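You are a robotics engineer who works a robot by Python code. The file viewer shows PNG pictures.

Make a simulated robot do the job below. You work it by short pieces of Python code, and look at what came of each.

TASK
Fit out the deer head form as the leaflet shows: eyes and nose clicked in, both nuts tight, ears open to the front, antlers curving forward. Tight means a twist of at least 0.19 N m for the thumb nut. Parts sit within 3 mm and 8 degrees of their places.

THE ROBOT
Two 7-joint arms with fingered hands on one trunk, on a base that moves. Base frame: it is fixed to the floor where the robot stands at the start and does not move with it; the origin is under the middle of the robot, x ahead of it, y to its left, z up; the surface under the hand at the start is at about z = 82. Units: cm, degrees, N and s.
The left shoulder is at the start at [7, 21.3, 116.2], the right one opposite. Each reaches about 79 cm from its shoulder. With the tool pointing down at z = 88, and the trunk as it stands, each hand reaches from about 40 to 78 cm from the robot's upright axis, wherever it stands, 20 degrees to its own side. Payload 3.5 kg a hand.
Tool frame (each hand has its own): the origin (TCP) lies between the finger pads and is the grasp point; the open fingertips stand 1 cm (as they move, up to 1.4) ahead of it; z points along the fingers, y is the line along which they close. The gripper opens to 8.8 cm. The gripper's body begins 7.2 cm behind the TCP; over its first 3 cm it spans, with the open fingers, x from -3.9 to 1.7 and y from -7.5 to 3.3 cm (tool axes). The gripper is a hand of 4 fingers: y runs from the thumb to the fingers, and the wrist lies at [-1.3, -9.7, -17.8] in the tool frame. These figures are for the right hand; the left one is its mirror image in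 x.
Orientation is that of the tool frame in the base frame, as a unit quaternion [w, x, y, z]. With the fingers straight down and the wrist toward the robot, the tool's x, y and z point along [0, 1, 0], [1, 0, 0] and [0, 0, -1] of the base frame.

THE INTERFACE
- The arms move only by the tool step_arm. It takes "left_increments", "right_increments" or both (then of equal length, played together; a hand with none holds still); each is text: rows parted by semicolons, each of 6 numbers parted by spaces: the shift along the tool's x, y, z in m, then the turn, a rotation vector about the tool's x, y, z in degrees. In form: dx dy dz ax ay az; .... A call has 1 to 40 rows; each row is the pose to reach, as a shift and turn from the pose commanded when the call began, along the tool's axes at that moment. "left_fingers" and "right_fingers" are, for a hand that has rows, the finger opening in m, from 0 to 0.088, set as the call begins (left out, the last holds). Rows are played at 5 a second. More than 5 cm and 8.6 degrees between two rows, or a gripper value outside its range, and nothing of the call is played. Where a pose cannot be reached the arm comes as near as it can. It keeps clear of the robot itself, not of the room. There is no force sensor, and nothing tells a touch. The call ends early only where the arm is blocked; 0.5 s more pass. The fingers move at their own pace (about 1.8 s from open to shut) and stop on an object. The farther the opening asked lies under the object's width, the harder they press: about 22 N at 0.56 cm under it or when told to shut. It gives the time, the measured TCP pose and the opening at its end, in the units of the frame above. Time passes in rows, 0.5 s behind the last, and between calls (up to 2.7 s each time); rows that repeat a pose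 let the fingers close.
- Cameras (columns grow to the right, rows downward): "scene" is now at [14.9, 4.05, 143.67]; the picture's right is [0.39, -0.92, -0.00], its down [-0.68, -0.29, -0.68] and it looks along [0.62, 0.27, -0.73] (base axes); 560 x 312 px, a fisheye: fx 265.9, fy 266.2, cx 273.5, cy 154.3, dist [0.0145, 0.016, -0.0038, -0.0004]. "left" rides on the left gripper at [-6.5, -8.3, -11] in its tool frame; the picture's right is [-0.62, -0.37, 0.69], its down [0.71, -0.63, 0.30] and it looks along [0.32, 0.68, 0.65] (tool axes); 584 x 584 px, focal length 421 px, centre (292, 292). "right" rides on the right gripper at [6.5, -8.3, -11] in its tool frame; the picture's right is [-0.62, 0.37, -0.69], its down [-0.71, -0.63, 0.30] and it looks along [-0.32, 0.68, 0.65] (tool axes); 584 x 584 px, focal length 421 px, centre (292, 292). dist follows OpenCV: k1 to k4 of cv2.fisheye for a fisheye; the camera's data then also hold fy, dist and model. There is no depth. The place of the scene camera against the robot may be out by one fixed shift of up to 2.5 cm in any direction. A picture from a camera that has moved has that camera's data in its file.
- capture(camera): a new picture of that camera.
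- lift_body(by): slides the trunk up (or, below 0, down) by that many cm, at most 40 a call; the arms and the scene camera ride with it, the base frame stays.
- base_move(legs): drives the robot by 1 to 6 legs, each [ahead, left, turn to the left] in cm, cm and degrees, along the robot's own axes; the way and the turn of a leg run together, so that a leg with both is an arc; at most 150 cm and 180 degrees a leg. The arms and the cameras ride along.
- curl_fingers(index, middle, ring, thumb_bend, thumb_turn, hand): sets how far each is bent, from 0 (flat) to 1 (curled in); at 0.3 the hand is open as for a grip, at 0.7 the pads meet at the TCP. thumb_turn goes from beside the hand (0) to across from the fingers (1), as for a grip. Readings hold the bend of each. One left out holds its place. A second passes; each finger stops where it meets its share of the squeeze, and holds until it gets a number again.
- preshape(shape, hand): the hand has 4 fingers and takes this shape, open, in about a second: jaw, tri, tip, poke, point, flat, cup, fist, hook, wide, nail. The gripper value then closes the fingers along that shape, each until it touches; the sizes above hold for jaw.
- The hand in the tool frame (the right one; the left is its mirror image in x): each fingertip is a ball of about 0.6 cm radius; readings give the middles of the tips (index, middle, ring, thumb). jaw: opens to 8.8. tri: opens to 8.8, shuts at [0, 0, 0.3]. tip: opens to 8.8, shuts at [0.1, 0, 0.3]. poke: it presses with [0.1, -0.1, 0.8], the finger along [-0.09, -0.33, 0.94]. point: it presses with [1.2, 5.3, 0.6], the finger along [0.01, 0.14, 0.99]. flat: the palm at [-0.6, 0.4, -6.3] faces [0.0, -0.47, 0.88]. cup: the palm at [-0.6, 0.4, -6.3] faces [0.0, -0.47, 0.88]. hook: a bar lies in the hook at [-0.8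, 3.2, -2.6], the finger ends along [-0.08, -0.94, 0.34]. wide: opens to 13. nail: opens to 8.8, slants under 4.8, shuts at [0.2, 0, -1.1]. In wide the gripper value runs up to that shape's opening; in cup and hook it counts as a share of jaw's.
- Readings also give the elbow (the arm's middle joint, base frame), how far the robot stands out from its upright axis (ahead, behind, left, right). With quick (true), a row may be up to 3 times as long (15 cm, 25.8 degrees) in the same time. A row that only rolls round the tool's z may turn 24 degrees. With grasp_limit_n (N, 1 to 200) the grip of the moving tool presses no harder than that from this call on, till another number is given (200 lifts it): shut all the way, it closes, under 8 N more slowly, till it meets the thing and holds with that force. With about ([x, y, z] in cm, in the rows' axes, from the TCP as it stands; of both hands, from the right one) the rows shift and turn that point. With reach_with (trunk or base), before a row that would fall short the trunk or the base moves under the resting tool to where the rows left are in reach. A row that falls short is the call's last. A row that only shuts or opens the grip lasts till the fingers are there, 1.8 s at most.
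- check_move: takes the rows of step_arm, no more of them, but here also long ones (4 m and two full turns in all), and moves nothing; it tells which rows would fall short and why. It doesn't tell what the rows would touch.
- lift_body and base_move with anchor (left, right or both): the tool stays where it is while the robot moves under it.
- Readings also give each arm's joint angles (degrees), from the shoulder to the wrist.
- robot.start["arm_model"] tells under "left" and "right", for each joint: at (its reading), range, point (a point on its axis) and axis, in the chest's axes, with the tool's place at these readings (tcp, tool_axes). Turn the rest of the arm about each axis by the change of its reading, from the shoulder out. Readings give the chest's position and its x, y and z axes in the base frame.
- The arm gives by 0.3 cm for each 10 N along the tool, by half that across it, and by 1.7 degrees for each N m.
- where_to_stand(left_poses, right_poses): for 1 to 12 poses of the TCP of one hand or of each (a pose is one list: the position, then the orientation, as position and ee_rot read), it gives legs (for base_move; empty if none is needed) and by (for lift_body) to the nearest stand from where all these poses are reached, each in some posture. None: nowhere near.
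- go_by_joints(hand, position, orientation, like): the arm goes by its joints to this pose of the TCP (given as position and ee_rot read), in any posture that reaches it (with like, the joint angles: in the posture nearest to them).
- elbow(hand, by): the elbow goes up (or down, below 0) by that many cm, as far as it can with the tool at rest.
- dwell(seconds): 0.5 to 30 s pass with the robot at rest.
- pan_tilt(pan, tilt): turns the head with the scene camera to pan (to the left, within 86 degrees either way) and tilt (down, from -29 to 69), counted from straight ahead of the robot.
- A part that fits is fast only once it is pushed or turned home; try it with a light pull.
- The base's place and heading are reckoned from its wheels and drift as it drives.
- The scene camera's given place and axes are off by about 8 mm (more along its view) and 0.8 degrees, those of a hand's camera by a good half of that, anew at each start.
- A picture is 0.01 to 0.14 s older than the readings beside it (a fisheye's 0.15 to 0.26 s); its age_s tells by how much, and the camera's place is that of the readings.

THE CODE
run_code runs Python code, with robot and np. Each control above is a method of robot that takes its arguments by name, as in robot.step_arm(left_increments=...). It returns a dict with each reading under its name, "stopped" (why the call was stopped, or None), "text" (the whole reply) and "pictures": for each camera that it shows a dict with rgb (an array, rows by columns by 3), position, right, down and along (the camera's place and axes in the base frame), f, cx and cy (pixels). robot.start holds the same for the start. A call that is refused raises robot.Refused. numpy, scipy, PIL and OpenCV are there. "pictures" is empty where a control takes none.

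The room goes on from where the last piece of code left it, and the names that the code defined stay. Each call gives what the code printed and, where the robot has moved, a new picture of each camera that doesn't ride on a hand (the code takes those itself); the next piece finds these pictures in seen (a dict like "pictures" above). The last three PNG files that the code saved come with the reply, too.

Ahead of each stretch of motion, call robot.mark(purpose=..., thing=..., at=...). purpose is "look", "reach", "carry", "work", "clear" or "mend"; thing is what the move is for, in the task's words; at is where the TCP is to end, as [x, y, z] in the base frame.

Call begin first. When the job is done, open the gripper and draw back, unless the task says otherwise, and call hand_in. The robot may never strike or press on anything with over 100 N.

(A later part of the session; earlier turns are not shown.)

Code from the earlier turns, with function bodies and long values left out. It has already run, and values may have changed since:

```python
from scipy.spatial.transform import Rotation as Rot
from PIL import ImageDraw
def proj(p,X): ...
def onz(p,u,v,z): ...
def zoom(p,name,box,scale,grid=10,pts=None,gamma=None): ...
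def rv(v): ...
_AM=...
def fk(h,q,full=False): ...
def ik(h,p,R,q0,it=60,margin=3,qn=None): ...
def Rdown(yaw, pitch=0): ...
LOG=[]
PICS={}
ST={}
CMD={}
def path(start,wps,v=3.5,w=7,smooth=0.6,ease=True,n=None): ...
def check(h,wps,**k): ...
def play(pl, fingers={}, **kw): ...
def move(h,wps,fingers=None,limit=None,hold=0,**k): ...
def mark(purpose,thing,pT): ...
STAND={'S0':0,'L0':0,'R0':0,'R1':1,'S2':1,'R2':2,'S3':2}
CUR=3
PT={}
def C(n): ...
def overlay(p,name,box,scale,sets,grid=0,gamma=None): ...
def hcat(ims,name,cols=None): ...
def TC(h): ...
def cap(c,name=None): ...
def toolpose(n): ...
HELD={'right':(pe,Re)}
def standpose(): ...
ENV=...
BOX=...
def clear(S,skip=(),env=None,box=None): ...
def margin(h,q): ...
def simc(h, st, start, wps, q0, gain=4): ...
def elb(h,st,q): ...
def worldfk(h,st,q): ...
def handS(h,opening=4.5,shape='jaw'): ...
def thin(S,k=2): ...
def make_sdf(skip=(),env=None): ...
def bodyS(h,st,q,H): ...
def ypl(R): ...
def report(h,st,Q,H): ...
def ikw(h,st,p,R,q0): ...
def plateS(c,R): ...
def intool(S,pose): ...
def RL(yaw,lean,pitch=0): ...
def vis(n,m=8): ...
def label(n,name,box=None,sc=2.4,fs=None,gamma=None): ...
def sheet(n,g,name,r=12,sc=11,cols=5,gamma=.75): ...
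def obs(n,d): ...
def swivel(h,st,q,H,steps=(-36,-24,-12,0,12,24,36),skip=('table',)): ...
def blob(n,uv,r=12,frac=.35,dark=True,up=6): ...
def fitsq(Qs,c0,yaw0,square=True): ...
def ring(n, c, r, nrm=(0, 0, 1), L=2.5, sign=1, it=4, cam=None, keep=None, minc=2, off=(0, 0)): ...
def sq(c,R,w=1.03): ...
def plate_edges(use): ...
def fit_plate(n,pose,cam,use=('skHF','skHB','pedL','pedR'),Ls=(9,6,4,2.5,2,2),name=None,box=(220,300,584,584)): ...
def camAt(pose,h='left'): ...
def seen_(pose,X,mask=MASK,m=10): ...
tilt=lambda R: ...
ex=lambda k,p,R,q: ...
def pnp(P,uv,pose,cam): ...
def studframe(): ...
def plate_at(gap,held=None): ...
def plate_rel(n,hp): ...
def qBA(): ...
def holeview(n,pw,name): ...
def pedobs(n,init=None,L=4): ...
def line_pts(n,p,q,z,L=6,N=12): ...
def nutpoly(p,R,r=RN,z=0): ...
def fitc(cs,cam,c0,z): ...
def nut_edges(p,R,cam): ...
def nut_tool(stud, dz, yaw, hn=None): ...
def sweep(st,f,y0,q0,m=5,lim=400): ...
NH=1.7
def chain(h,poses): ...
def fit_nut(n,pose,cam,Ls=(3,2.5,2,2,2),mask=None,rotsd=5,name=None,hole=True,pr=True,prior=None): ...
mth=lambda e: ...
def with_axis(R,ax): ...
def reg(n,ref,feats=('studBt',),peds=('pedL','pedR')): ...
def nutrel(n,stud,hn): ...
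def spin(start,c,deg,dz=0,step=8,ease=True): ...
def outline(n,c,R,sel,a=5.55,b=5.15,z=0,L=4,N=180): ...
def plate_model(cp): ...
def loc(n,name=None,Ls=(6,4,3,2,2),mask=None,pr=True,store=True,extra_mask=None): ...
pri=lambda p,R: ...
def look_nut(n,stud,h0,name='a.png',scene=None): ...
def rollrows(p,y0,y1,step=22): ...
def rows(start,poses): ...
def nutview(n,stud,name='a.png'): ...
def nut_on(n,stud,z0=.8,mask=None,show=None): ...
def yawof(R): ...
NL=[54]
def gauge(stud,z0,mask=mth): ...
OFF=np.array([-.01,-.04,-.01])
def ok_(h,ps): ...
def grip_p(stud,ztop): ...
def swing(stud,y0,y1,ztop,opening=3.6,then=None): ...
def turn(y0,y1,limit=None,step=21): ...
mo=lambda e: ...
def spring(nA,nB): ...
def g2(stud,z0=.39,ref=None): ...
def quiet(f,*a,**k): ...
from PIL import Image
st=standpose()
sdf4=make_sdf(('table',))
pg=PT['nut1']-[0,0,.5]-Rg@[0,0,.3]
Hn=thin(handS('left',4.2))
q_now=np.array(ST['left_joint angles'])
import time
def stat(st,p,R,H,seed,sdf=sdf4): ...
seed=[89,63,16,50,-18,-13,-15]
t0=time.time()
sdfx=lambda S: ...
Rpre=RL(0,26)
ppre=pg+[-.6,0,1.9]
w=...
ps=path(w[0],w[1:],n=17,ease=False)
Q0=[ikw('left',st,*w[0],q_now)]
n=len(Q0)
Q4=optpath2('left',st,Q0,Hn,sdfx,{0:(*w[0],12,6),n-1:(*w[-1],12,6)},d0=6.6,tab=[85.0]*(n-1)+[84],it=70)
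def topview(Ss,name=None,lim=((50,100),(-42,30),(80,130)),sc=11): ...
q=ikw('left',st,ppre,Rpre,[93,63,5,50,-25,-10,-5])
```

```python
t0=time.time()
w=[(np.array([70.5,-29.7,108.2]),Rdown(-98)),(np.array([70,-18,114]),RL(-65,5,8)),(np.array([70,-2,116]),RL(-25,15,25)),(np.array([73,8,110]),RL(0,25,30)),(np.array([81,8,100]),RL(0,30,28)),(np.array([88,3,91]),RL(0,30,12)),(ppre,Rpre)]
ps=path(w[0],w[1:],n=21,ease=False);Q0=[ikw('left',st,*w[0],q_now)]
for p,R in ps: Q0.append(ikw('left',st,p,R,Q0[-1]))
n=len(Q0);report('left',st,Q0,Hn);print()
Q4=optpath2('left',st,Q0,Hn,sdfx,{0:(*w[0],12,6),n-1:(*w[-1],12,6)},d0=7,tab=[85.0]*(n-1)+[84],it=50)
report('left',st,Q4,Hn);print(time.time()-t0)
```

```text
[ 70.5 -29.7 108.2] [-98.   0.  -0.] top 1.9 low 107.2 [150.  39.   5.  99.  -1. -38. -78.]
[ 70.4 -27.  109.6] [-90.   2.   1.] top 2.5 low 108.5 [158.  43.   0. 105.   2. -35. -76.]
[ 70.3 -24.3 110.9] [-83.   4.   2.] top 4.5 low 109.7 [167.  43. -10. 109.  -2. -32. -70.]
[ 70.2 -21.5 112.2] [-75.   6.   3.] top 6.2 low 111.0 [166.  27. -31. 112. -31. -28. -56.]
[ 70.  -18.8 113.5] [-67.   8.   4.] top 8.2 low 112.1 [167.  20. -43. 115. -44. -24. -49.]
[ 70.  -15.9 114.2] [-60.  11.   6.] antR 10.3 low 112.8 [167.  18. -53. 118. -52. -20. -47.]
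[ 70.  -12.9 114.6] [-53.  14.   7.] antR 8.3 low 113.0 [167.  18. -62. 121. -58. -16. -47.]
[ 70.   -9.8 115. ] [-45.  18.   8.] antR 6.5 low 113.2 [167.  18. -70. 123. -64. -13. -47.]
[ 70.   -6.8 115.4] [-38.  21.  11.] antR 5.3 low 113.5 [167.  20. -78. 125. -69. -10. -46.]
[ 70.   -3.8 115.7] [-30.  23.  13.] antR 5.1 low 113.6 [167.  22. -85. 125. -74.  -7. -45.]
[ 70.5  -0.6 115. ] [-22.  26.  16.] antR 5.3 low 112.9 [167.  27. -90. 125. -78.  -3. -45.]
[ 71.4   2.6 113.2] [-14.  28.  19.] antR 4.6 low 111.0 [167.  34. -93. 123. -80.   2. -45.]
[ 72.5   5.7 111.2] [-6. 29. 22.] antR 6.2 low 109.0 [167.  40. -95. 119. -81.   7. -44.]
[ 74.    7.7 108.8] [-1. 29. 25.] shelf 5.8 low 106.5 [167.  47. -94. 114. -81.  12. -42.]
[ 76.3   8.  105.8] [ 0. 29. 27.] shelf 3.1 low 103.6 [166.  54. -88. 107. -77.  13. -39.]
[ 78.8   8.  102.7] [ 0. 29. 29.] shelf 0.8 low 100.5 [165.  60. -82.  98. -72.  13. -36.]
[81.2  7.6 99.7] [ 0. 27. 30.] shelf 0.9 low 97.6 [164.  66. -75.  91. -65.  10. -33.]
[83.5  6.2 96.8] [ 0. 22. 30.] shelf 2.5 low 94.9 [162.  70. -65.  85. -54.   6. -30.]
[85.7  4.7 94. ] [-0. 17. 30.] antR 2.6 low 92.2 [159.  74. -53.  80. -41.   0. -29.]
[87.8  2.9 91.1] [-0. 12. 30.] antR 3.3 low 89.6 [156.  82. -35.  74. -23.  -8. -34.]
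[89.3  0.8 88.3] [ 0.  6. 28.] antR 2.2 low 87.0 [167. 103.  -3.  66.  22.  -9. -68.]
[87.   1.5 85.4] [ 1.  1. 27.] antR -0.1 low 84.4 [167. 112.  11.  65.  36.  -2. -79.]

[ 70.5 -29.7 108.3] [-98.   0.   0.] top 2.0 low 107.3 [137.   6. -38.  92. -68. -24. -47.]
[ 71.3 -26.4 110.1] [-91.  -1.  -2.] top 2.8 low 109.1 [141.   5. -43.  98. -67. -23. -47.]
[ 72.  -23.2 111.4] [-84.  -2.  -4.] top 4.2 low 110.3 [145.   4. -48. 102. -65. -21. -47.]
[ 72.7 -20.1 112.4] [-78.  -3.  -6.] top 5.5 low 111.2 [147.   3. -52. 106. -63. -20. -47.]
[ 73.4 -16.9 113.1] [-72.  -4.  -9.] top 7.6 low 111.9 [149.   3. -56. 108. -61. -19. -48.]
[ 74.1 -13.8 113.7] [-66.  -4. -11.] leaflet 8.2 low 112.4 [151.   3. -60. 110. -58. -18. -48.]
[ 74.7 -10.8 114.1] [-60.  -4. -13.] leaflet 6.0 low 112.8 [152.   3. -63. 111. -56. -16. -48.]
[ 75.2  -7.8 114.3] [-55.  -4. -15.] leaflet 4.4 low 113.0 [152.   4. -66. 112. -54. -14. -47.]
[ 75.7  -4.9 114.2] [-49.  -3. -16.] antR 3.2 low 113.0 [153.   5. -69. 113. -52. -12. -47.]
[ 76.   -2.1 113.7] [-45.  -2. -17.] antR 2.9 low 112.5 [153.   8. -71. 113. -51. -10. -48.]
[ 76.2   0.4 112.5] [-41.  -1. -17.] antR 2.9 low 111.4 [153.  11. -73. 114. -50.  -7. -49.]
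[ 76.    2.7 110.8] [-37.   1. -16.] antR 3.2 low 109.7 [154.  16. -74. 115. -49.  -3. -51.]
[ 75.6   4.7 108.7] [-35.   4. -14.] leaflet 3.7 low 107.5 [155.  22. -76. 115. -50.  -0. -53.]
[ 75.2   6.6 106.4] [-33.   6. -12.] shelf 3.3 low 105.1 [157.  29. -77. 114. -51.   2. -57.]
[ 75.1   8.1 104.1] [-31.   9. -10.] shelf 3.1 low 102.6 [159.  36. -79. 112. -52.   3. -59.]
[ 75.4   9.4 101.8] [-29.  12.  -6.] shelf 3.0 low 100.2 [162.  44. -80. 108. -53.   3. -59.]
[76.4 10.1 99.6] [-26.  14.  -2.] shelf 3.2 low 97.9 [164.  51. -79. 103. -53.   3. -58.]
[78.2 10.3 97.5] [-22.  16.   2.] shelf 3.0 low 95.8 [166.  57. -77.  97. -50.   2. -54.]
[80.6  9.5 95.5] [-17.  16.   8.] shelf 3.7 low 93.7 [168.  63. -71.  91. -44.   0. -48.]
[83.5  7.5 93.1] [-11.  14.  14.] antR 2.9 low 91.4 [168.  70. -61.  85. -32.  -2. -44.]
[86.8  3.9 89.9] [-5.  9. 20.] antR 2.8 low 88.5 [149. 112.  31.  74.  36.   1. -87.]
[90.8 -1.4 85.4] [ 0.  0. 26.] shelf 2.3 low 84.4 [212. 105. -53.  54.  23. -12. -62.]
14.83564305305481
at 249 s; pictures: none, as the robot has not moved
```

```python
print(_AM['left']['rng'].T)
for n in PICS:
    if n[0]=='L' and 'st' in PICS[n] and STAND[n]==CUR:
        s=PICS[n]['st'];q=np.array(s['left_joint angles']);p,R=toolpose(n)
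        if int(n[1:])<50: print(n,s['time'],p.round(1),ypl(R).round(),q.round(),elb('left',st,q).round(1))
print(type(LOG),len(LOG))
```

```text
[[ -66.  -23. -147.    2.  -84. -115. -172.]
 [ 170.  147.  147.  144.   84.  115.  172.]]
L28 124.2 [ 68.8  12.4 112.3] [77.  0. 28.] [155.  -6. -83. 131. -17.  -3.  62.] [ 42.8 -15.1 148.8]
L29 127.2 [82.2 14.6 95.5] [56. 14. 23.] [126.  24. -61. 109. -10.  30.  61.] [ 58.8  -9.4 136.3]
L30 130.0 [93.3 22.9 87.6] [81. -0. 38.] [108.  52. -36.  59.   4.   3.  83.] [ 61.2   1.3 125.2]
L31 133.4 [95.2 22.5 84.8] [81. -0. 38.] [ 94.  54. -26.  46.   4.  -2.  86.] [ 61.3   1.6 120.8]
L32 134.7 [94.6 22.4 86. ] [81.  0. 38.] [101.  53. -30.  52.   5.   0.  84.] [ 61.4   1.3 122.9]
L33 142.5 [ 63.9 -27.3 111.2] [60. -0. 22.] [167.  -7.  22. 121.  53. -35.  94.] [ 37. -16. 150.]
L34 144.4 [ 74.7 -25.9 109.1] [68. -1. 39.] [154.  -4.  10. 114.  53. -16. 105.] [ 43.3 -18.8 147.2]
L35 145.2 [ 74.6 -26.1 108.5] [71. -3. 38.] [152.  -4.  11. 112.  53. -18. 108.] [ 43.9 -18.9 146.9]
L36 146.3 [ 74.5 -26.1 107.7] [71. -4. 38.] [152.  -3.  11. 113.  53. -17. 109.] [ 44.3 -18.8 146.7]
L37 147.4 [ 74.6 -26.  105.6] [71. -4. 38.] [149.  -3.  11. 114.  53. -14. 112.] [ 45.3 -19.6 145.9]
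L38 149.2 [ 73.1 -25.8 109.1] [71. -4. 38.] [155.  -3.  12. 116.  54. -19. 109.] [ 42.8 -18.1 147.7]
L39 153.1 [ 92.9 -16.8  86.8] [12. -3.  0.] [111.  22. -14.  63.   9. -15.  23.] [ 60.6 -14.6 129.2]
L40 154.5 [ 98.  -15.6  86.2] [ -3.  -0. -11.] [ 98.  23. -19.  40.   3. -23.  11.] [ 61.6 -14.5 123. ]
L41 155.6 [ 98.2 -15.1  83.7] [ -3.  -0. -11.] [ 92.  24. -18.  35.   2. -23.  12.] [ 61.7 -13.9 120.5]
L42 158.2 [ 98.  -15.   83.5] [ -3.  -0. -11.] [ 93.  24. -18.  36.   2. -22.  12.] [ 61.7 -14.  120.7]
L43 159.3 [ 97.4 -15.3  85.9] [ -3.  -0. -11.] [ 99.  22. -19.  44.   3. -20.  11.] [ 61.5 -14.5 123.7]
L44 163.4 [ 70.8 -29.7 108.4] [70. -0. -7.] [135. -18.  -9.  74.  56. -75.  57.] [ 44.6 -27.5 140. ]
L45 164.5 [ 70.3 -29.9 106.8] [70. -0. -8.] [134. -17.  -7.  74.  57. -74.  58.] [ 45.  -27.5 139.6]
L46 165.6 [ 70.5 -29.8 106.6] [70. -0. -8.] [133. -17.  -7.  74.  56. -74.  58.] [ 45.2 -27.5 139.5]
L47 169.3 [ 70.4 -29.8 106.5] [-50.  -0.  -8.] [164.  13.  -4. 118.   4.  -7. -27.] [ 45.3  -8.2 149. ]
L48 170.4 [ 70.8 -29.5 106.4] [-50.  -3.   5.] [163.  22.  -6. 112.  -1. -18. -26.] [ 48.4  -5.  147.3]
L49 171.2 [ 70.6 -29.6 106.3] [-50.  -2.   5.] [163.  22.  -6. 112.  -1. -17. -26.] [ 48.4  -5.  147.3]
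<class 'list'> 120
at 249 s; pictures: none, as the robot has not moved
```

```python
def optpath3(h,st,Q0,H,sdf,ends,d0=3.5,tab=None,it=40,wj=.12,wc=1.2,jm=12,ex=None,wv=.5,qend={}):
    n=len(Q0);rng=_AM[h]['rng']
    def knot(k,q):
        S,p,R=bodyS(h,st,q,H);r=[np.maximum(d0-sdf(S),0)**2*wc,np.maximum(jm-np.minimum(q-rng[:,0],rng[:,1]-q),0)*.5]
        if tab: r.append(np.maximum(tab[k]-(S[:,2]-S[:,3]),0)*4)
        if ex: r.append(ex(k,q,p,R))
        if k in qend: r.append((q-qend[k])*.5)
        if k in ends: e=ends[k];r+=[(p-e[0])*e[2],Rot.from_matrix(R@e[1].T).as_rotvec()*57*e[3]]
        return np.concatenate(r),np.r_[p,R[:,1]*12,R[:,2]*12,q*wj*2]
    Q=np.array(Q0,float);lam=1e-3;prev=None
    for _ in range(it):
        Hs=np.zeros((7*n,7*n));g=np.zeros(7*n);cost=0;X=[];JX=[]
        for k in range(n):
            r,x=knot(k,Q[k]);D=[knot(k,Q[k]+.05*np.eye(7)[j]) for j in range(7)];J=np.array([(d[0]-r)/.05 for d in D]).T
            X.append(x);JX.append(np.array([(d[1]-x)/.05 for d in D]).T);s=slice(7*k,7*k+7);Hs[s,s]+=J.T@J;g[s]+=J.T@r;cost+=r@r
        def addres(r,blocks):
            nonlocal cost;J=np.zeros((len(r),7*n))
            for k,b in blocks: J[:,7*k:7*k+7]+=b
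            Hs[:]+=J.T@J;g[:]+=J.T@r;cost+=r@r
        for k in range(n-1):
            addres(wv*(X[k+1]-X[k]),[(k+1,wv*JX[k+1]),(k,-wv*JX[k])])
            if k: addres(1.2*(X[k+1]-2*X[k]+X[k-1]),[(k+1,1.2*JX[k+1]),(k,-2.4*JX[k]),(k-1,1.2*JX[k-1])])
        if prev is not None and cost>prev[0]: Q,Hs,g,cost=prev[1].copy(),prev[2],prev[3],prev[0];lam*=5
        else: lam=max(lam/2,2e-3)
        prev=(cost,Q.copy(),Hs,g);dq=-np.linalg.solve(Hs+lam*np.eye(7*n),g);dq*=min(1,4/np.abs(dq).max());Q=Q+dq.reshape(n,7)
    return prev[1]
t0=time.time()
w=[(np.array([70.5,-29.7,108.2]),Rdown(-98)),(np.array([72,-18,114]),RL(-65,0,5)),(np.array([74,-2,115.5]),RL(-35,0,10)),(np.array([74,8,107]),RL(-15,8,18)),(np.array([79,9,97]),RL(-8,18,22)),(np.array([87,3.5,90]),RL(0,26,12)),(ppre,Rpre)]
ps=path(w[0],w[1:],n=25,ease=False);Q0=[ikw('left',st,*ps[-1],[95,64,5,53,-27,-11,-5])]
for p,R in ([w[0]]+ps)[::-1][1:]: 
    q=Q0[-1].copy();q[0]=min(q[0],155);Q0.append(ikw('left',st,p,R,q))
Q0=Q0[::-1];n=len(Q0)
Q4=optpath3('left',st,Q0,Hn,sdf4,{0:(*w[0],12,6),n-1:(*w[-1],12,6)},d0=3.8,tab=[85.0]*(n-1)+[84],it=60,qend={0:ikw('left',st,*w[0],q_now)})
report('left',st,Q4,Hn);print(time.time()-t0)
```

```text
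[ 70.5 -29.7 108.4] [-98.   0.   0.] top 2.1 low 107.4 [150.  38.   5.  99.  -1. -38. -78.]
[ 71.7 -27.2 110.2] [-94.  -0.   1.] top 3.0 low 109.2 [154.  36.  -5.  98. -10. -41. -71.]
[ 72.7 -24.5 111.3] [-90.  -0.   2.] top 4.2 low 110.3 [157.  33. -14.  97. -19. -43. -65.]
[ 73.6 -21.6 112.1] [-85.  -1.   3.] top 4.7 low 111.1 [158.  30. -23.  96. -27. -44. -59.]
[ 74.3 -18.6 112.6] [-81.  -2.   4.] leaflet 5.4 low 111.6 [158.  28. -31.  95. -35. -44. -54.]
[ 74.8 -15.5 113.1] [-76.  -2.   5.] leaflet 5.2 low 112.1 [158.  26. -39.  94. -43. -43. -48.]
[ 75.1 -12.3 113.6] [-71.  -3.   5.] leaflet 4.8 low 112.6 [158.  25. -47.  94. -49. -42. -44.]
[ 75.2  -9.1 114.1] [-65.  -2.   6.] leaflet 3.8 low 113.1 [158.  25. -54.  93. -55. -40. -40.]
[ 75.2  -5.9 114.4] [-59.  -2.   6.] antR 3.5 low 113.4 [158.  26. -61.  92. -60. -38. -36.]
[ 75.2  -2.7 114.4] [-53.  -1.   8.] leaflet 3.4 low 113.5 [158.  27. -68.  92. -64. -36. -32.]
[ 75.    0.2 114. ] [-46.  -1.   9.] antR 3.2 low 113.0 [158.  29. -73.  91. -67. -34. -29.]
[ 74.7   2.8 112.8] [-40.  -0.  11.] antR 3.0 low 111.8 [158.  32. -78.  90. -69. -31. -26.]
[ 74.3   4.9 110.7] [-35.  -0.  14.] leaflet 3.9 low 109.8 [156.  36. -81.  90. -71. -28. -24.]
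[ 73.8   6.5 108.3] [-30.  -1.  18.] shelf 3.4 low 107.3 [155.  40. -82.  89. -72. -25. -21.]
[ 73.6   7.9 105.6] [-25.  -2.  20.] shelf 3.2 low 104.7 [153.  45. -83.  88. -72. -22. -19.]
[ 74.    8.9 102.8] [-20.  -2.  23.] shelf 3.3 low 101.9 [150.  49. -81.  85. -72. -19. -16.]
[ 75.    9.5 100.2] [-16.  -2.  24.] shelf 3.2 low 99.4 [146.  54. -78.  82. -70. -16. -14.]
[76.6  9.9 97.9] [-13.  -2.  25.] shelf 3.4 low 97.0 [142.  57. -74.  78. -68. -13. -10.]
[78.6  9.9 95.9] [-10.  -1.  26.] antR 3.5 low 95.0 [138.  60. -67.  74. -65. -10.  -7.]
[80.8  9.5 94.2] [-7. -0. 26.] antR 3.5 low 93.3 [133.  63. -60.  69. -61.  -9.  -4.]
[82.9  8.8 92.7] [-4.  1. 27.] antR 3.1 low 91.7 [127.  65. -51.  65. -57.  -7.  -2.]
[84.8  7.5 91.2] [-2.  1. 28.] antR 3.4 low 90.2 [120.  66. -41.  62. -53.  -6.   0.]
[86.4  5.7 89.8] [ 0.  1. 30.] antR 3.6 low 88.8 [114.  67. -31.  60. -49.  -6.   2.]
[87.9  3.6 88.4] [ 1.  1. 30.] shelf 3.3 low 87.4 [107.  66. -21.  58. -44.  -6.   3.]
[89.4  1.2 86.9] [ 2.  0. 29.] antR 2.8 low 86.0 [100.  64. -11.  55. -39.  -7.   3.]
[90.9 -1.4 85.4] [ 0.  0. 26.] shelf 2.6 low 84.4 [ 94.  61.  -2.  51. -33.  -8.   1.]
23.93569302558899
at 249 s; pictures: none, as the robot has not moved
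```

```python
W4=[worldfk('left',st,q) for q in Q4]
def simrep(h,st,start,wps,q0,H,f=simc,every=2,sdfskip=('table',)):
    o=f(h,st,start,wps,q0);s=[]
    for i,(q,e) in enumerate(o):
        S,p,R=bodyS(h,st,q,H);cl=clear(S,sdfskip);k=min(cl,key=cl.get)
        if i%every==0 or cl[k]<2.2: print(i,p.round(1),k,round(cl[k],1),'e %.2f'%e,q.round())
simrep('left',st,CMD['left'],W4,q_now,Hn)
for k in (8,12,14,16,18,20,22,24): print(k,end=' ');swivel('left',st,Q4[k],Hn,steps=(-24,0,24,48,72))
r=check('left',[(CMD['left'][0]+[0,0,1.4],CMD['left'][1])]+W4[1:])
```

```text
0 [ 70.6 -29.4 106.8] top 0.8 e 0.00 [147.  39.   5.  98.  -2. -39. -81.]
1 [ 71.3 -28.  109.3] top 2.1 e 0.00 [153.  40.   3.  99.   1. -40. -78.]
2 [ 72.3 -25.4 110.8] top 4.0 e 0.00 [157.  42.  -0.  98.   3. -43. -76.]
4 [ 74.1 -19.1 112.5] leaflet 5.5 e 0.00 [167.  44. -10.  97.   7. -46. -75.]
6 [ 75.  -12.5 113.6] leaflet 4.9 e 0.01 [168.  33. -36.  97. -25. -46. -56.]
8 [ 75.2  -5.8 114.3] antR 3.4 e 0.01 [167.  29. -54.  95. -43. -43. -44.]
10 [ 75.    0.5 113.6] antR 2.9 e 0.00 [166.  31. -68.  94. -54. -38. -35.]
12 [ 74.2   5.2 110. ] leaflet 4.0 e 0.00 [163.  38. -78.  92. -61. -32. -28.]
14 [ 73.9   8.3 104.2] shelf 3.1 e 0.00 [158.  47. -81.  88. -64. -25. -21.]
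16 [76.4  9.7 98.4] shelf 3.2 e 0.01 [152.  57. -74.  81. -61. -18. -15.]
18 [81.3  9.2 93.9] antR 3.2 e 0.01 [145.  66. -58.  72. -50. -15. -12.]
20 [85.9  6.1 90.2] antR 3.3 e 0.00 [134.  74. -31.  66. -34. -15. -14.]
22 [89.3  1.3 87. ] antR 2.8 e 0.00 [105.  73.   7.  60. -21. -14. -17.]
24 [90.9 -1.4 85.4] shelf 2.8 e 0.00 [ 94.  67.  13.  54. -21. -13. -13.]
8 J3 -70 ez 144 antR 3.5 | J3 -61 ez 145 antR 3.5 | J3 -54 ez 146 antR 3.5 | J3 -52 ez 146 antR 3.5 | J3 -52 ez 146 antR 3.5
12 J3 -85 ez 141 leaflet 3.9 | J3 -81 ez 142 leaflet 3.9 | J3 -75 ez 143 leaflet 3.9 | J3 -75 ez 143 leaflet 3.9 | J3 -75 ez 143 leaflet 3.9
14 J3 -85 ez 137 shelf 3.2 | J3 -83 ez 139 shelf 3.2 | J3 -80 ez 140 shelf 3.2 | J3 -79 ez 140 shelf 3.2 | J3 -79 ez 140 shelf 3.2
16 J3 -80 ez 132 shelf 3.2 | J3 -78 ez 134 shelf 3.2 | J3 -78 ez 136 shelf 3.2 | J3 -78 ez 136 shelf 3.2 | J3 -78 ez 136 shelf 3.2
18 J3 -68 ez 132 antR 3.5 | J3 -67 ez 130 antR 3.5 | J3 -68 ez 128 antR 3.5 | J3 -70 ez 127 antR 3.5 | J3 -70 ez 127 antR 3.5
20 J3 -54 ez 125 antR 3.1 | J3 -51 ez 127 antR 3.1 | J3 -52 ez 128 antR 3.1 | J3 -56 ez 128 antR 3.1 | J3 -59 ez 128 antR 3.1
22 J3 -38 ez 123 antR 3.6 | J3 -31 ez 124 antR 3.6 | J3 -27 ez 124 antR 3.6 | J3 -27 ez 124 antR 3.6 | J3 -34 ez 123 antR 3.6
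24 J3 -23 ez 121 shelf 2.8 | J3 -11 ez 122 antR 2.8 | J3 2 ez 122 antR 2.8 | J3 17 ez 121 antR 2.8 | J3 35 ez 120 antR 2.8
25 rows: every row is in reach
left fingertips at the last pose, as now bent (base frame): [[87.8, 31.9, 85.3], [87.3, 33.2, 84.7], [83.2, 35.3, 88.6], [83.0, 30.8, 85.2]]
at 249 s; pictures: scene
```

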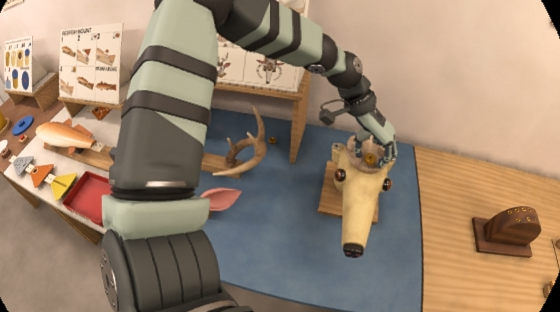

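```python
wp=[(CMD['left'][0]+[0,0,1.6],CMD['left'][1])]+[(p+[0,0,.5*np.exp(-((k-10)/3)**2)],R) for k,(p,R) in enumerate(W4)][1:24]
ps=path(CMD['left'],wp,v=2.9,w=6.5,smooth=.4);print(len(ps));ok_('left',ps)
mark('reach','thumb nut',pg)
play({'left':ps},{'left':4.2})
print(ST['left_joint angles'],standpose());report('left',st,[np.array(ST['left_joint angles'])],Hn)
cap('left','L74');NL[0]=74;c=C('L74');u,v=proj(c,PT['nut1']);print(u,v)
overlay(PICS['L74'],'a.png',(0,0,584,584),1.6,[proj(c,nutpoly(PT['nut1'],np.eye(3)))],gamma=.7)
```

```text
27
left at [88.08  3.37 88.31] err [ 0.16 -0.24 -0.06] rot err [-0.4  -0.03 -0.09] open 4.15 q [118.2, 77.0, -6.0, 62.8, -24.1, -15.6, -18.2]
[118.2, 77.0, -6.0, 62.8, -24.1, -15.6, -18.2] (np.float64(14.34511885982257), np.float64(-19.05327701204081), np.float64(-39.173949065799775), np.float64(122.06))
[88.   3.4 88.5] [ 1.  1. 31.] shelf 3.3 low 87.5 [118.  77.  -6.  63. -24. -16. -18.]
398.8956001654297 320.7421987085751
at 256 s; pictures: scene, a.png
```

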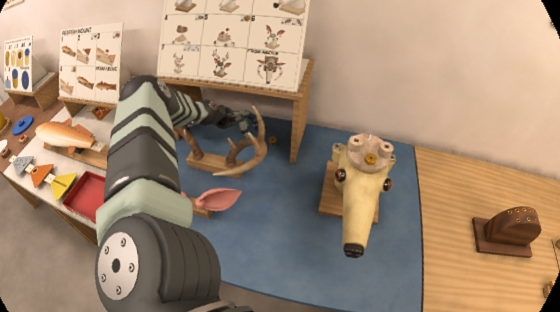

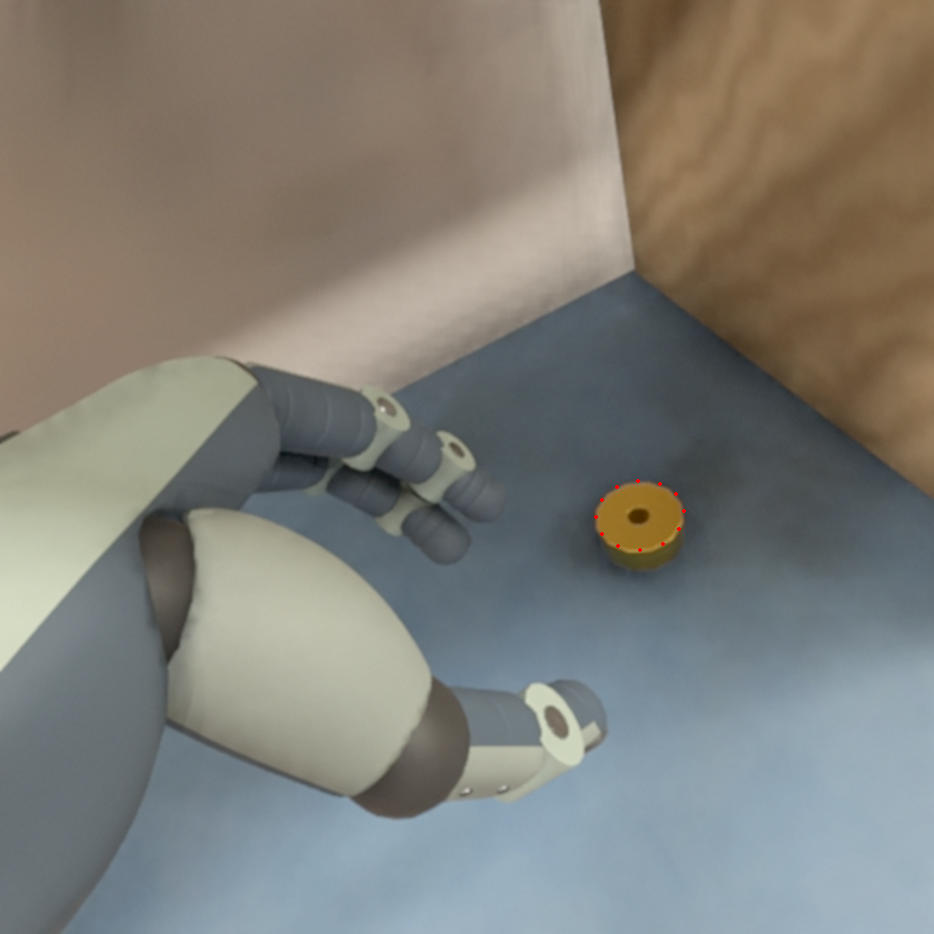

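```python
best=None
for s0 in (0,10,20):
    w74=fit_nut('L74',(PT['nut1'],rv([0,0,s0])),C('L74'),rotsd=.5);print(np.degrees(np.arctan2(w74[1][1,0],w74[1][0,0]))%30)
fit_nut.im.save('a.png')
pn=onz(C('L74'),*proj(C('L74'),w74[0]),83.73) if 1 else None
print(pn)
Rg=RL(-3,17);pg=np.r_[pn[:2],83.28]-Rg@[0,0,.3]
print(pg,stat(st,pg,Rg,Hn,ST['left_joint angles']))
print(toolpose('L74')[0]-CMD['left'][0])
wp=[(W4[24][0],W4[24][1]),(pg+[-.2,.4,1.7],RL(-1,24)),(pg,Rg)]
simrep('left',st,CMD['left'],wp,np.array(ST['left_joint angles']),Hn,every=1)
```

```text
L74 edges 67 rms 0.09 [ 0.07 -0.62 -1.03] sd [0.05 0.02 0.06 0.34 0.39 1.09] -> [91.36 -1.46 83.87] [-0.01  0.    1.  ]
20.590452789622926
L74 edges 67 rms 0.03 [ 0.09 -0.5  -1.  ] sd [0.04 0.02 0.06 0.35 0.4  1.11] -> [91.47 -1.51 83.71] [-0.01  0.    1.  ]
16.105839527086108
L74 edges 67 rms 0.03 [ 0.07 -0.53 -1.02] sd [0.04 0.02 0.06 0.35 0.4  1.11] -> [91.46 -1.51 83.72] [-0.01  0.    1.  ]
16.305772079919393
[91.46 -1.5  83.73]
[91.46 -1.42 83.57] (2.4, 46, 50, array([ 92.,  62.,  12.,  52., -16., -11., -16.]))
[ 0.25 -0.21 -0.07]
0 [88.6  2.6 87.8] shelf 3.1 e 0.00 [112.  75.  -0.  62. -23. -15. -17.]
1 [90.   0.6 86.4] antR 2.7 e 0.00 [101.  70.   8.  57. -22. -14. -15.]
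2 [91.  -0.8 85. ] shelf 2.4 e 0.01 [ 95.  65.  10.  53. -21. -13. -13.]
3 [91.4 -1.3 84. ] shelf 2.3 e 0.00 [ 93.  62.  10.  52. -19. -12. -14.]
4 [91.5 -1.4 83.6] shelf 2.4 e 0.01 [ 92.  61.  10.  52. -18. -11. -14.]
at 256 s; pictures: a.png
```

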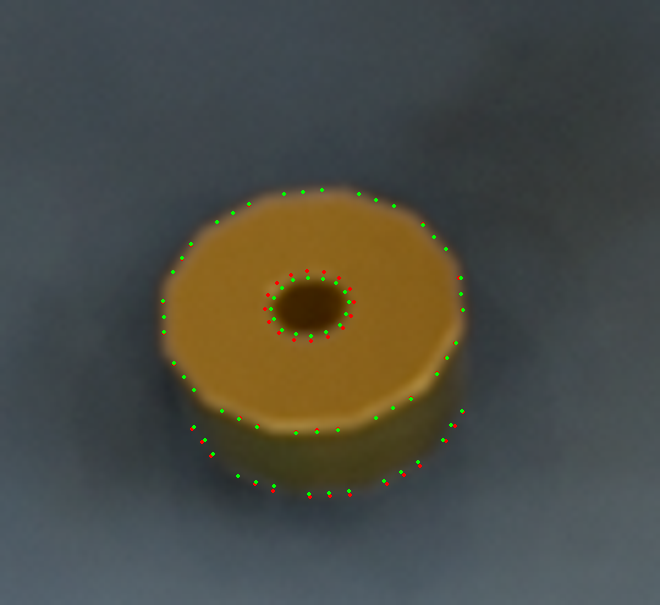

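```python
Rg=RL(0,18);pg=np.r_[pn[:2],83.28]-Rg@[0,0,.3]
off=np.array([.2,-.18,-.05])
wp=[(W4[24][0]-off,W4[24][1]),(pg+[-.15,.5,1.7]-off,RL(0,24)),(pg-off,Rg)]
ps=path(CMD['left'],wp,v=1.8,w=4,smooth=.4);ok_('left',ps)
play({'left':ps})
cap('left','L75');NL[0]=75;c=C('L75')
t,R=toolpose('L75')
h75=fit_nut('L75',(R.T@(pn-t),R.T@w74[1]),TC('left'),rotsd=1,mask=mo)
print('nut top in tool',h75[0].round(2),'grip-level centre',(h75[0]-h75[1][:,2]*.45).round(2),'tool',t,t-pg,ST['left_fingertips'])
hcat([zoom(PICS['L75'],None,(200,240,440,480),2.5,0,gamma=.7),fit_nut.im],'a.png')
```

```text
left at [91.36 -1.46 83.52] err [ 0.11 -0.23 -0.1 ] rot err [-0.26 -0.21 -0.17] open 4.15 q [94.7, 61.7, 7.9, 54.6, -17.3, -8.1, -12.2]
L75 edges 66 rms 0.07 [ 0.28 -0.09 -0.87] sd [0.02 0.03 0.03 0.43 0.32 0.84] -> [-0.04  0.14 -0.04] [-0.29 -0.01 -0.96]
nut top in tool [-0.04  0.14 -0.04] grip-level centre [0.09 0.15 0.39] tool [91.44 -1.36 83.55] [-0.02  0.05 -0.02] [[-0.81, 2.73, 0.35], [0.73, 2.71, 0.32], [2.16, -0.62, -4.69], [-0.05, -2.82, 0.2]]
at 258 s; pictures: scene, a.png
```

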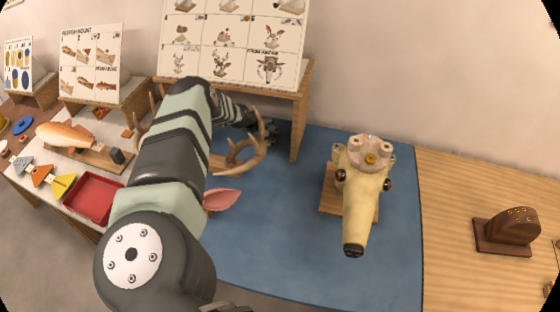

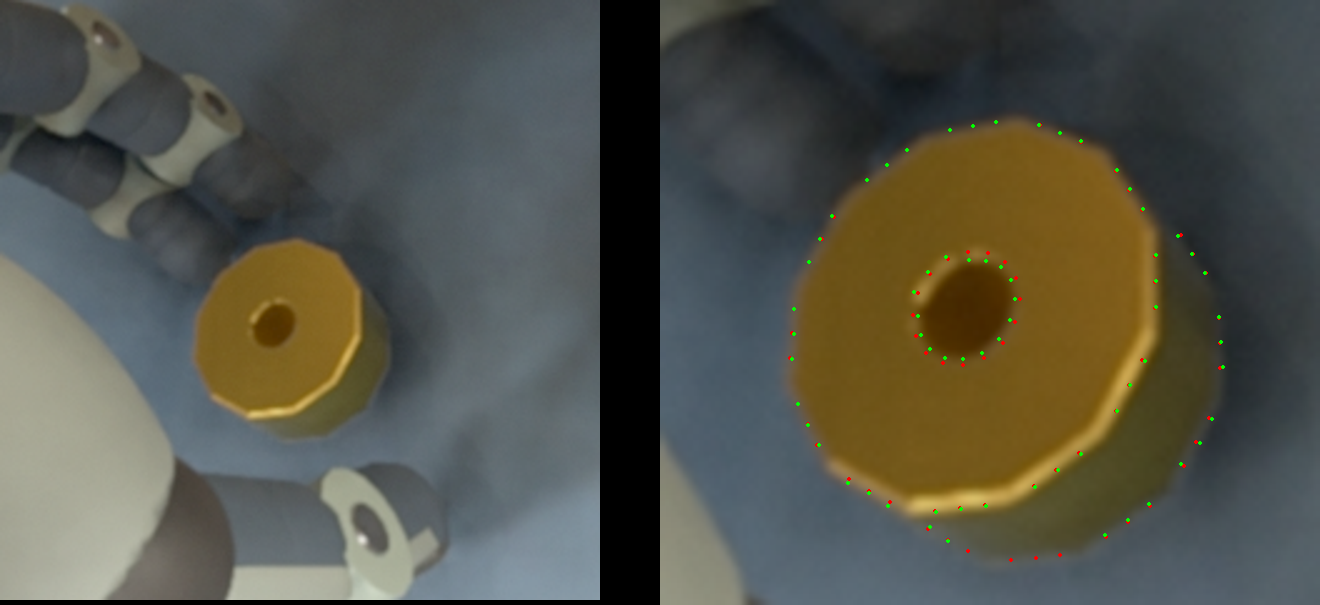

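```python
p0,R0=CMD['left'];p1=p0+R0@[.12,.1,.07]
play({'left':[(p1,R0)]*2},{'left':0},grasp_limit_n=12)
print(ST['left_fingertips'])
mark('carry','thumb nut',PT['studBt']+[0,0,.5])
move('left',[(p1+[-.1,.3,1.6],RL(0,24))],v=.9,w=3.5)
cap('left','L76');NL[0]=76
h76=fit_nut('L76',(h75[0]-[.12,.1,.07],h75[1]),TC('left'),mask=mth,rotsd=20,Ls=(6,5,4,3,2.5,2,2));print(ST['left_fingertips'])
hcat([zoom(PICS['L76'],None,(200,240,440,480),2.5,0,gamma=.7),fit_nut.im],'a.png')
```

```text
left at [91.41 -1.45 83.41] err [ 0.05 -0.31 -0.1 ] rot err [-0.26 -0.21 -0.17] open 2.58 q [93.8, 61.6, 8.3, 53.8, -17.6, -8.4, -11.8]
[[-0.78, 1.67, 0.46], [0.69, 1.9, 0.3], [2.16, -0.62, -4.69], [-0.04, -1.93, 0.16]]
left at [91.29 -1.04 85.04] err [ 0.03 -0.2  -0.07] rot err [-0.23  0.1  -0.1 ] open 1.81 q [94.1, 65.3, 10.2, 52.6, -22.1, -12.8, -10.7]
L76 edges 47 rms 0.13 [ 0.09 -0.28 -1.04] sd [0.02 0.03 0.04 0.68 0.67 1.11] -> [ 0.01 -0.02  0.02] [-0.31 -0.04 -0.95]
[[-0.67, 1.27, 0.47], [0.75, 1.27, 0.34], [2.11, -0.56, -5.25], [0.05, -1.77, 0.27]]
at 260 s; pictures: scene, a.png
```

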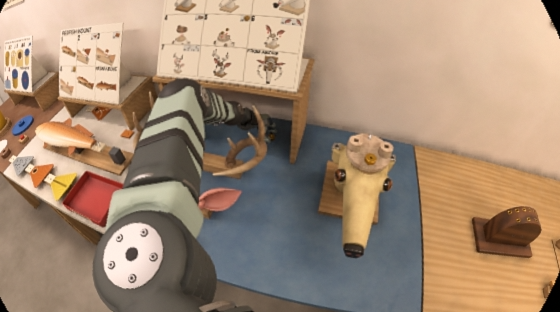

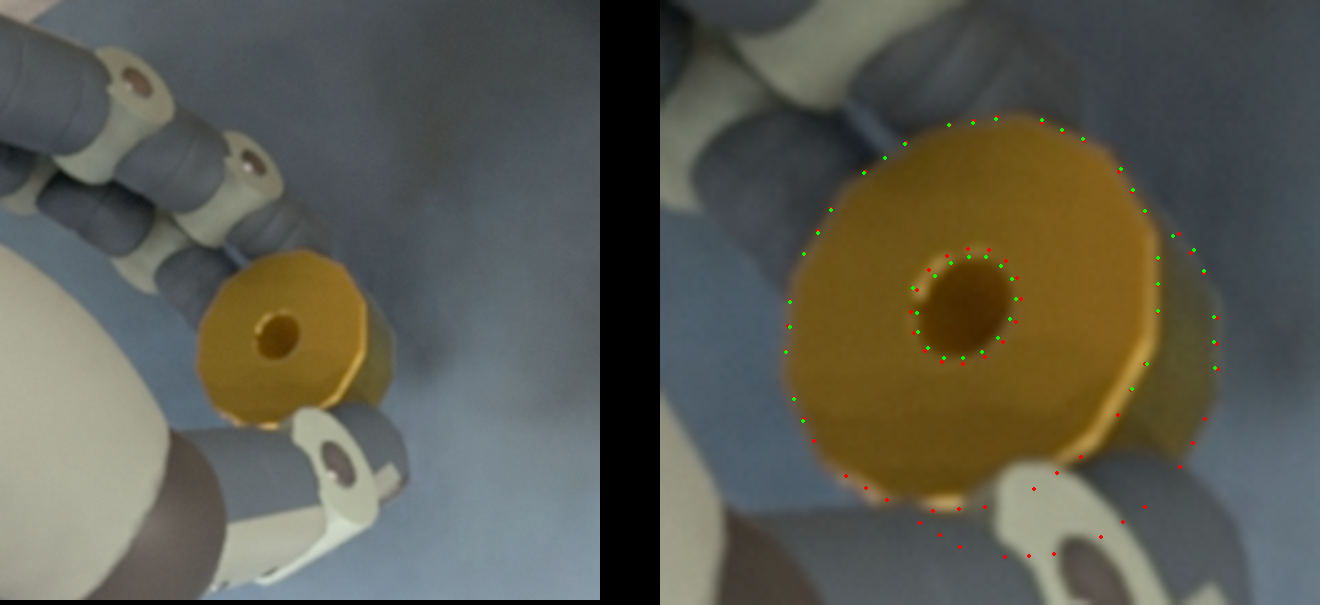

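```python
HELD['left']=h76
sB=PT['studBt']
for z in (122.08,126,130,135):
    s2=(*st[:3],z);o=sweep(s2,lambda y:(sB+[0,0,.3],Rdown(y)),0,[140,20,-10,90,0,-30,0]);print(z,[(a,b) for a,b in o])
o=sweep(st,lambda y:nut_tool('studBt',.8,y),0,[140,20,-10,90,0,-30,0]);print('lean',o)
print(robot.start.keys());print(ST.keys())
print(robot.start['text'][:1500])
```

```text
122.08 [(-161, array([  99.,   24.,   26.,   19.,  -11., -110., -122.])), (105, array([ 100.,   -8.,  -35.,   30.,   39., -106.,   94.]))]
126 [(-161, array([  95.,   24.,   26.,   18.,  -11., -107., -125.])), (112, array([  95.,   -4.,  -30.,   23.,   32., -108.,  110.]))]
130 [(-154, array([  92.,   27.,   28.,   22.,  -19.,  -99., -114.])), (119, array([  90.,    2.,  -22.,   16.,   13., -108.,  136.]))]
135 [(-147, array([  85.,   27.,   30.,   20.,  -21.,  -92., -109.])), (112, array([  86.,    1.,  -22.,   16.,   12., -101.,  133.]))]
lean [(-119, array([  98.,   28.,   33.,   19.,  -16., -102.,  -73.])), (126, array([ 100.,  -11.,  -37.,   31.,   42., -107.,  120.]))]
dict_keys(['stopped', 'text', 'time', 'left_position', 'left_ee_rot', 'left_opening', 'left_shape', 'left_bend', 'left_fingertips', 'left_joint angles', 'left_elbow', 'right_position', 'right_ee_rot', 'right_opening', 'right_shape', 'right_bend', 'right_fingertips', 'right_joint angles', 'right_elbow', 'trunk travel left (down, up)', 'robot x, y, heading', 'stands out', 'chest position', 'chest axes', 'head pan, tilt', 'pictures', 'arm_model'])
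dict_keys(['stopped', 'time', 'left_position', 'left_ee_rot', 'left_opening', 'left_shape', 'left_bend', 'left_fingertips', 'left_joint angles', 'left_elbow', 'right_position', 'right_ee_rot', 'right_opening', 'right_shape', 'right_bend', 'right_fingertips', 'right_joint angles', 'right_elbow', 'trunk travel left (down, up)', 'robot x, y, heading', 'stands out', 'chest position', 'chest axes', 'head pan, tilt', 'arm_model', 'taken', "right joints allow a turn about the tool's z of", "left joints allow a turn about the tool's z of", 'left hand out of reach, approached as far as the arm can'])
time: 0.0
left_position: [35.49, 39.91, 120.08]
left_ee_rot: [0.0, 0.707, 0.707, -0.001]
left_opening: 8.74
left_shape: jaw
left_bend: [0.3, 0.3, 0.3, 0.3, 0.97]
left_fingertips: [[-0.46, 4.91, 0.17], [0.79, 5.02, 0.28], [2.34, 4.97, 0.04], [-0.04, -4.99, 0.09]]
left_joint angles: [168.2, -10.3, -74.2, 115.6, -64.5, -32.9, -17.1]
left_elbow: [13.74, 18.7, 144.88]
right_position: [59.94, -34.68, 120.73]
right_ee_rot: [-0.001, 0.707, 0.707, -0.001]
right_opening: 8.78
right_shape: jaw
right_bend: [0.3, 0.3, 0.3, 0.3, 0.97]
right_fingertips: [[0.51, 4.91, 0.22], [-0.92, 5.04, 0.27], [-2.29, 5.07, 0.02], [-0.07, -4.99, 0.09]]
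right_joint angles: [155.1, 12.7, -13.5, 73.4, -8.4, -43.8, -11.6]
right_elbow: [21.76, -28.3, 141.12]
trunk travel left (down, up): [-72.5, 11.5]
robot x, y, heading: [-0.23, 0.22, -0.1]
stands out: [66.4, 26.5, 45.7, 40.3]
chest position: [0.28, -0.08, 116.2]
chest axes: [[1.0, 0.0, -0.0024], [0.0, 1.0, 0.0001], [0.0024, -0.0001, 1.0]]
head pan, tilt: [23.1, 47.1]
at 260 s; pictures: none, as the robot has not moved
```

```python
t0=time.time()
Hc=np.vstack([thin(handS('left',2.2)),[[.15,0,.7,1.45]]])
q_now=np.array(ST['left_joint angles'])
tgt=nut_tool('studBt',NH+.9,-12);print(tgt[0],ypl(tgt[1]))
w=[CMD['left']]+W4[24:12:-2]+[(np.array([74.7,2.5,113.6]),RL(-20,15)),(np.array([75,-6,115]),RL(-18,16)),(np.array([76.5,-18,113]),RL(-15,17)),(tgt[0]+[0,1,2],tgt[1]),tgt]
ps=path(w[0],w[1:],n=25,ease=False);Q0=[q_now]
for p,R in ps: q=Q0[-1].copy();q[0]=min(q[0],155);Q0.append(ikw('left',st,p,R,q))
n=len(Q0);Q0[0]=ikw('left',st,*w[0],q_now)
sdf5=make_sdf(('table','top','plate'))
Q5=optpath3('left',st,Q0,Hc,sdf5,{0:(*w[0],12,6),n-1:(*tgt,12,6),n-2:(tgt[0]+[0,1.2,2],tgt[1],6,3)},d0=3.8,tab=[83.5,84.5]+[85.0]*(n-2),it=50,qend={0:Q0[0]})
report('left',st,Q5,Hc);print(time.time()-t0)
```

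```text
[ 78.47 -29.75 107.97] [-12.34  -2.09  18.3 ]
[91.2 -0.8 85.1] [ 0.  0. 24.] shelf 2.5 low 83.0 [ 94.  65.  10.  52. -22. -12. -10.]
[90.   1.  86.6] [ 3.  0. 29.] antR 3.0 low 84.4 [101.  67.  -1.  57. -29. -10.  -5.]
[88.8  2.8 87.8] [ 6. -0. 31.] shelf 3.4 low 85.7 [108.  68. -13.  60. -35.  -8.  -0.]
[87.4  4.6 89. ] [ 7. -1. 33.] shelf 3.7 low 86.9 [115.  68. -24.  63. -40.  -6.   4.]
[86.   6.2 90.2] [ 9. -3. 33.] antR 3.6 low 88.1 [122.  66. -36.  66. -44.  -5.   7.]
[84.4  7.7 91.6] [10. -5. 33.] antR 3.3 low 89.5 [128.  64. -46.  70. -48.  -4.  10.]
[82.5  8.9 93.2] [11. -7. 33.] antR 3.5 low 91.1 [133.  61. -56.  74. -51.  -4.  12.]
[80.5  9.8 94.9] [13. -9. 33.] antR 3.7 low 92.8 [137.  58. -64.  79. -55.  -4.  14.]
[78.6 10.4 96.8] [ 14. -10.  32.] antR 3.5 low 94.7 [141.  54. -71.  84. -57.  -4.  15.]
[76.9 10.6 99.1] [ 16. -12.  32.] shelf 3.1 low 97.0 [143.  50. -76.  89. -60.  -5.  15.]
[ 75.7  10.1 101.7] [ 16. -13.  32.] shelf 3.2 low 99.6 [145.  45. -81.  94. -62.  -6.  16.]
[ 75.    9.  104.5] [ 16. -13.  31.] shelf 3.3 low 102.4 [147.  40. -83.  98. -63.  -8.  17.]
[ 74.9   7.5 107.4] [ 15. -12.  30.] shelf 3.5 low 105.3 [148.  34. -85. 101. -64. -10.  18.]
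[ 75.    5.7 110.2] [ 14. -11.  29.] leaflet 4.5 low 108.1 [149.  28. -85. 103. -64. -11.  19.]
[ 75.2   3.5 112.7] [ 12. -10.  28.] antR 3.8 low 110.6 [150.  22. -85. 104. -65. -12.  20.]
[ 75.4   0.9 114.7] [10. -9. 27.] antR 3.0 low 112.5 [149.  17. -84. 106. -64. -13.  21.]
[ 75.5  -2.3 115.7] [ 8. -8. 25.] antR 3.4 low 113.6 [149.  12. -81. 108. -64. -13.  22.]
[ 75.6  -5.8 116.1] [ 5. -8. 24.] leaflet 3.7 low 114.0 [148.   7. -78. 109. -63. -13.  23.]
[ 75.8  -9.4 116. ] [ 2. -7. 23.] leaflet 3.5 low 113.9 [146.   3. -74. 110. -62. -11.  25.]
[ 76.  -13.1 115.6] [-1. -7. 22.] leaflet 3.4 low 113.5 [145.  -1. -70. 110. -61. -10.  26.]
[ 76.4 -16.8 114.9] [-4. -6. 21.] leaflet 3.4 low 112.8 [143.  -4. -65. 109. -59.  -8.  28.]
[ 77.  -20.2 114. ] [-7. -5. 20.] leaflet 5.4 low 111.8 [141.  -6. -61. 107. -57.  -5.  30.]
[ 77.6 -23.4 112.9] [-9. -4. 19.] top 5.1 low 110.7 [139.  -8. -57. 105. -55.  -3.  32.]
[ 78.1 -26.3 111.5] [-11.  -3.  19.] top 3.7 low 109.4 [137. -10. -54. 103. -52.  -1.  33.]
[ 78.4 -28.5 109.9] [-12.  -2.  18.] top 2.6 low 107.8 [134. -11. -50. 102. -49.   1.  35.]
[ 78.5 -29.8 108. ] [-12.  -2.  18.] top 0.5 low 105.8 [132. -11. -48. 101. -47.   4.  36.]
18.001004934310913
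at 260 s; pictures: none, as the robot has not moved
```

```python
W5=[worldfk('left',st,q) for q in Q5];W5[-1]=(tgt[0]-OFF,tgt[1])
ps=path(CMD['left'],W5[1:],v=2.7,w=6.5,smooth=.4);print(len(ps));ok_('left',ps)
play({'left':ps})
h77=look_nut('L77','studBt',h76);NL[0]=77
Image.fromarray(PICS['L77']['rgb']).resize((876,876)).save('b.png')
```

```text
30
left at [ 78.59 -29.66 108.04] err [0.11 0.05 0.06] rot err [-0.23  0.06  0.21] open 1.73 q [132.9, -11.1, -48.1, 101.8, -47.0, 3.8, 35.3]
L77 n [13  0  0 19 35] med 0.36 shift [ 0.05 -0.16 -0.01] rot [-0.3   0.01  0.01] sd [0.01 0.01 0.01] bias [ 0.1 -0.   0.  -0.  -0.1]
L77 edges 47 rms 0.06 [ 0.04 -0.2  -1.1 ] sd [0.02 0.03 0.03 0.58 0.55 1.09] -> [ 0.03 -0.01 -0.04] [-0.25 -0.01 -0.97]
   top-tip [0.11 0.01 2.68] boss-tip [ 0.04 -0.11  0.99] axis [0.04 0.07 1.  ] tool-cmd [ 0.09 -0.07  0.03] tips [[-0.73, 1.18, 0.32], [0.82, 1.32, 0.34], [2.15, -0.22, -5.44], [0.05, -1.77, 0.27]]
at 267 s; pictures: scene, a.png, b.png
```

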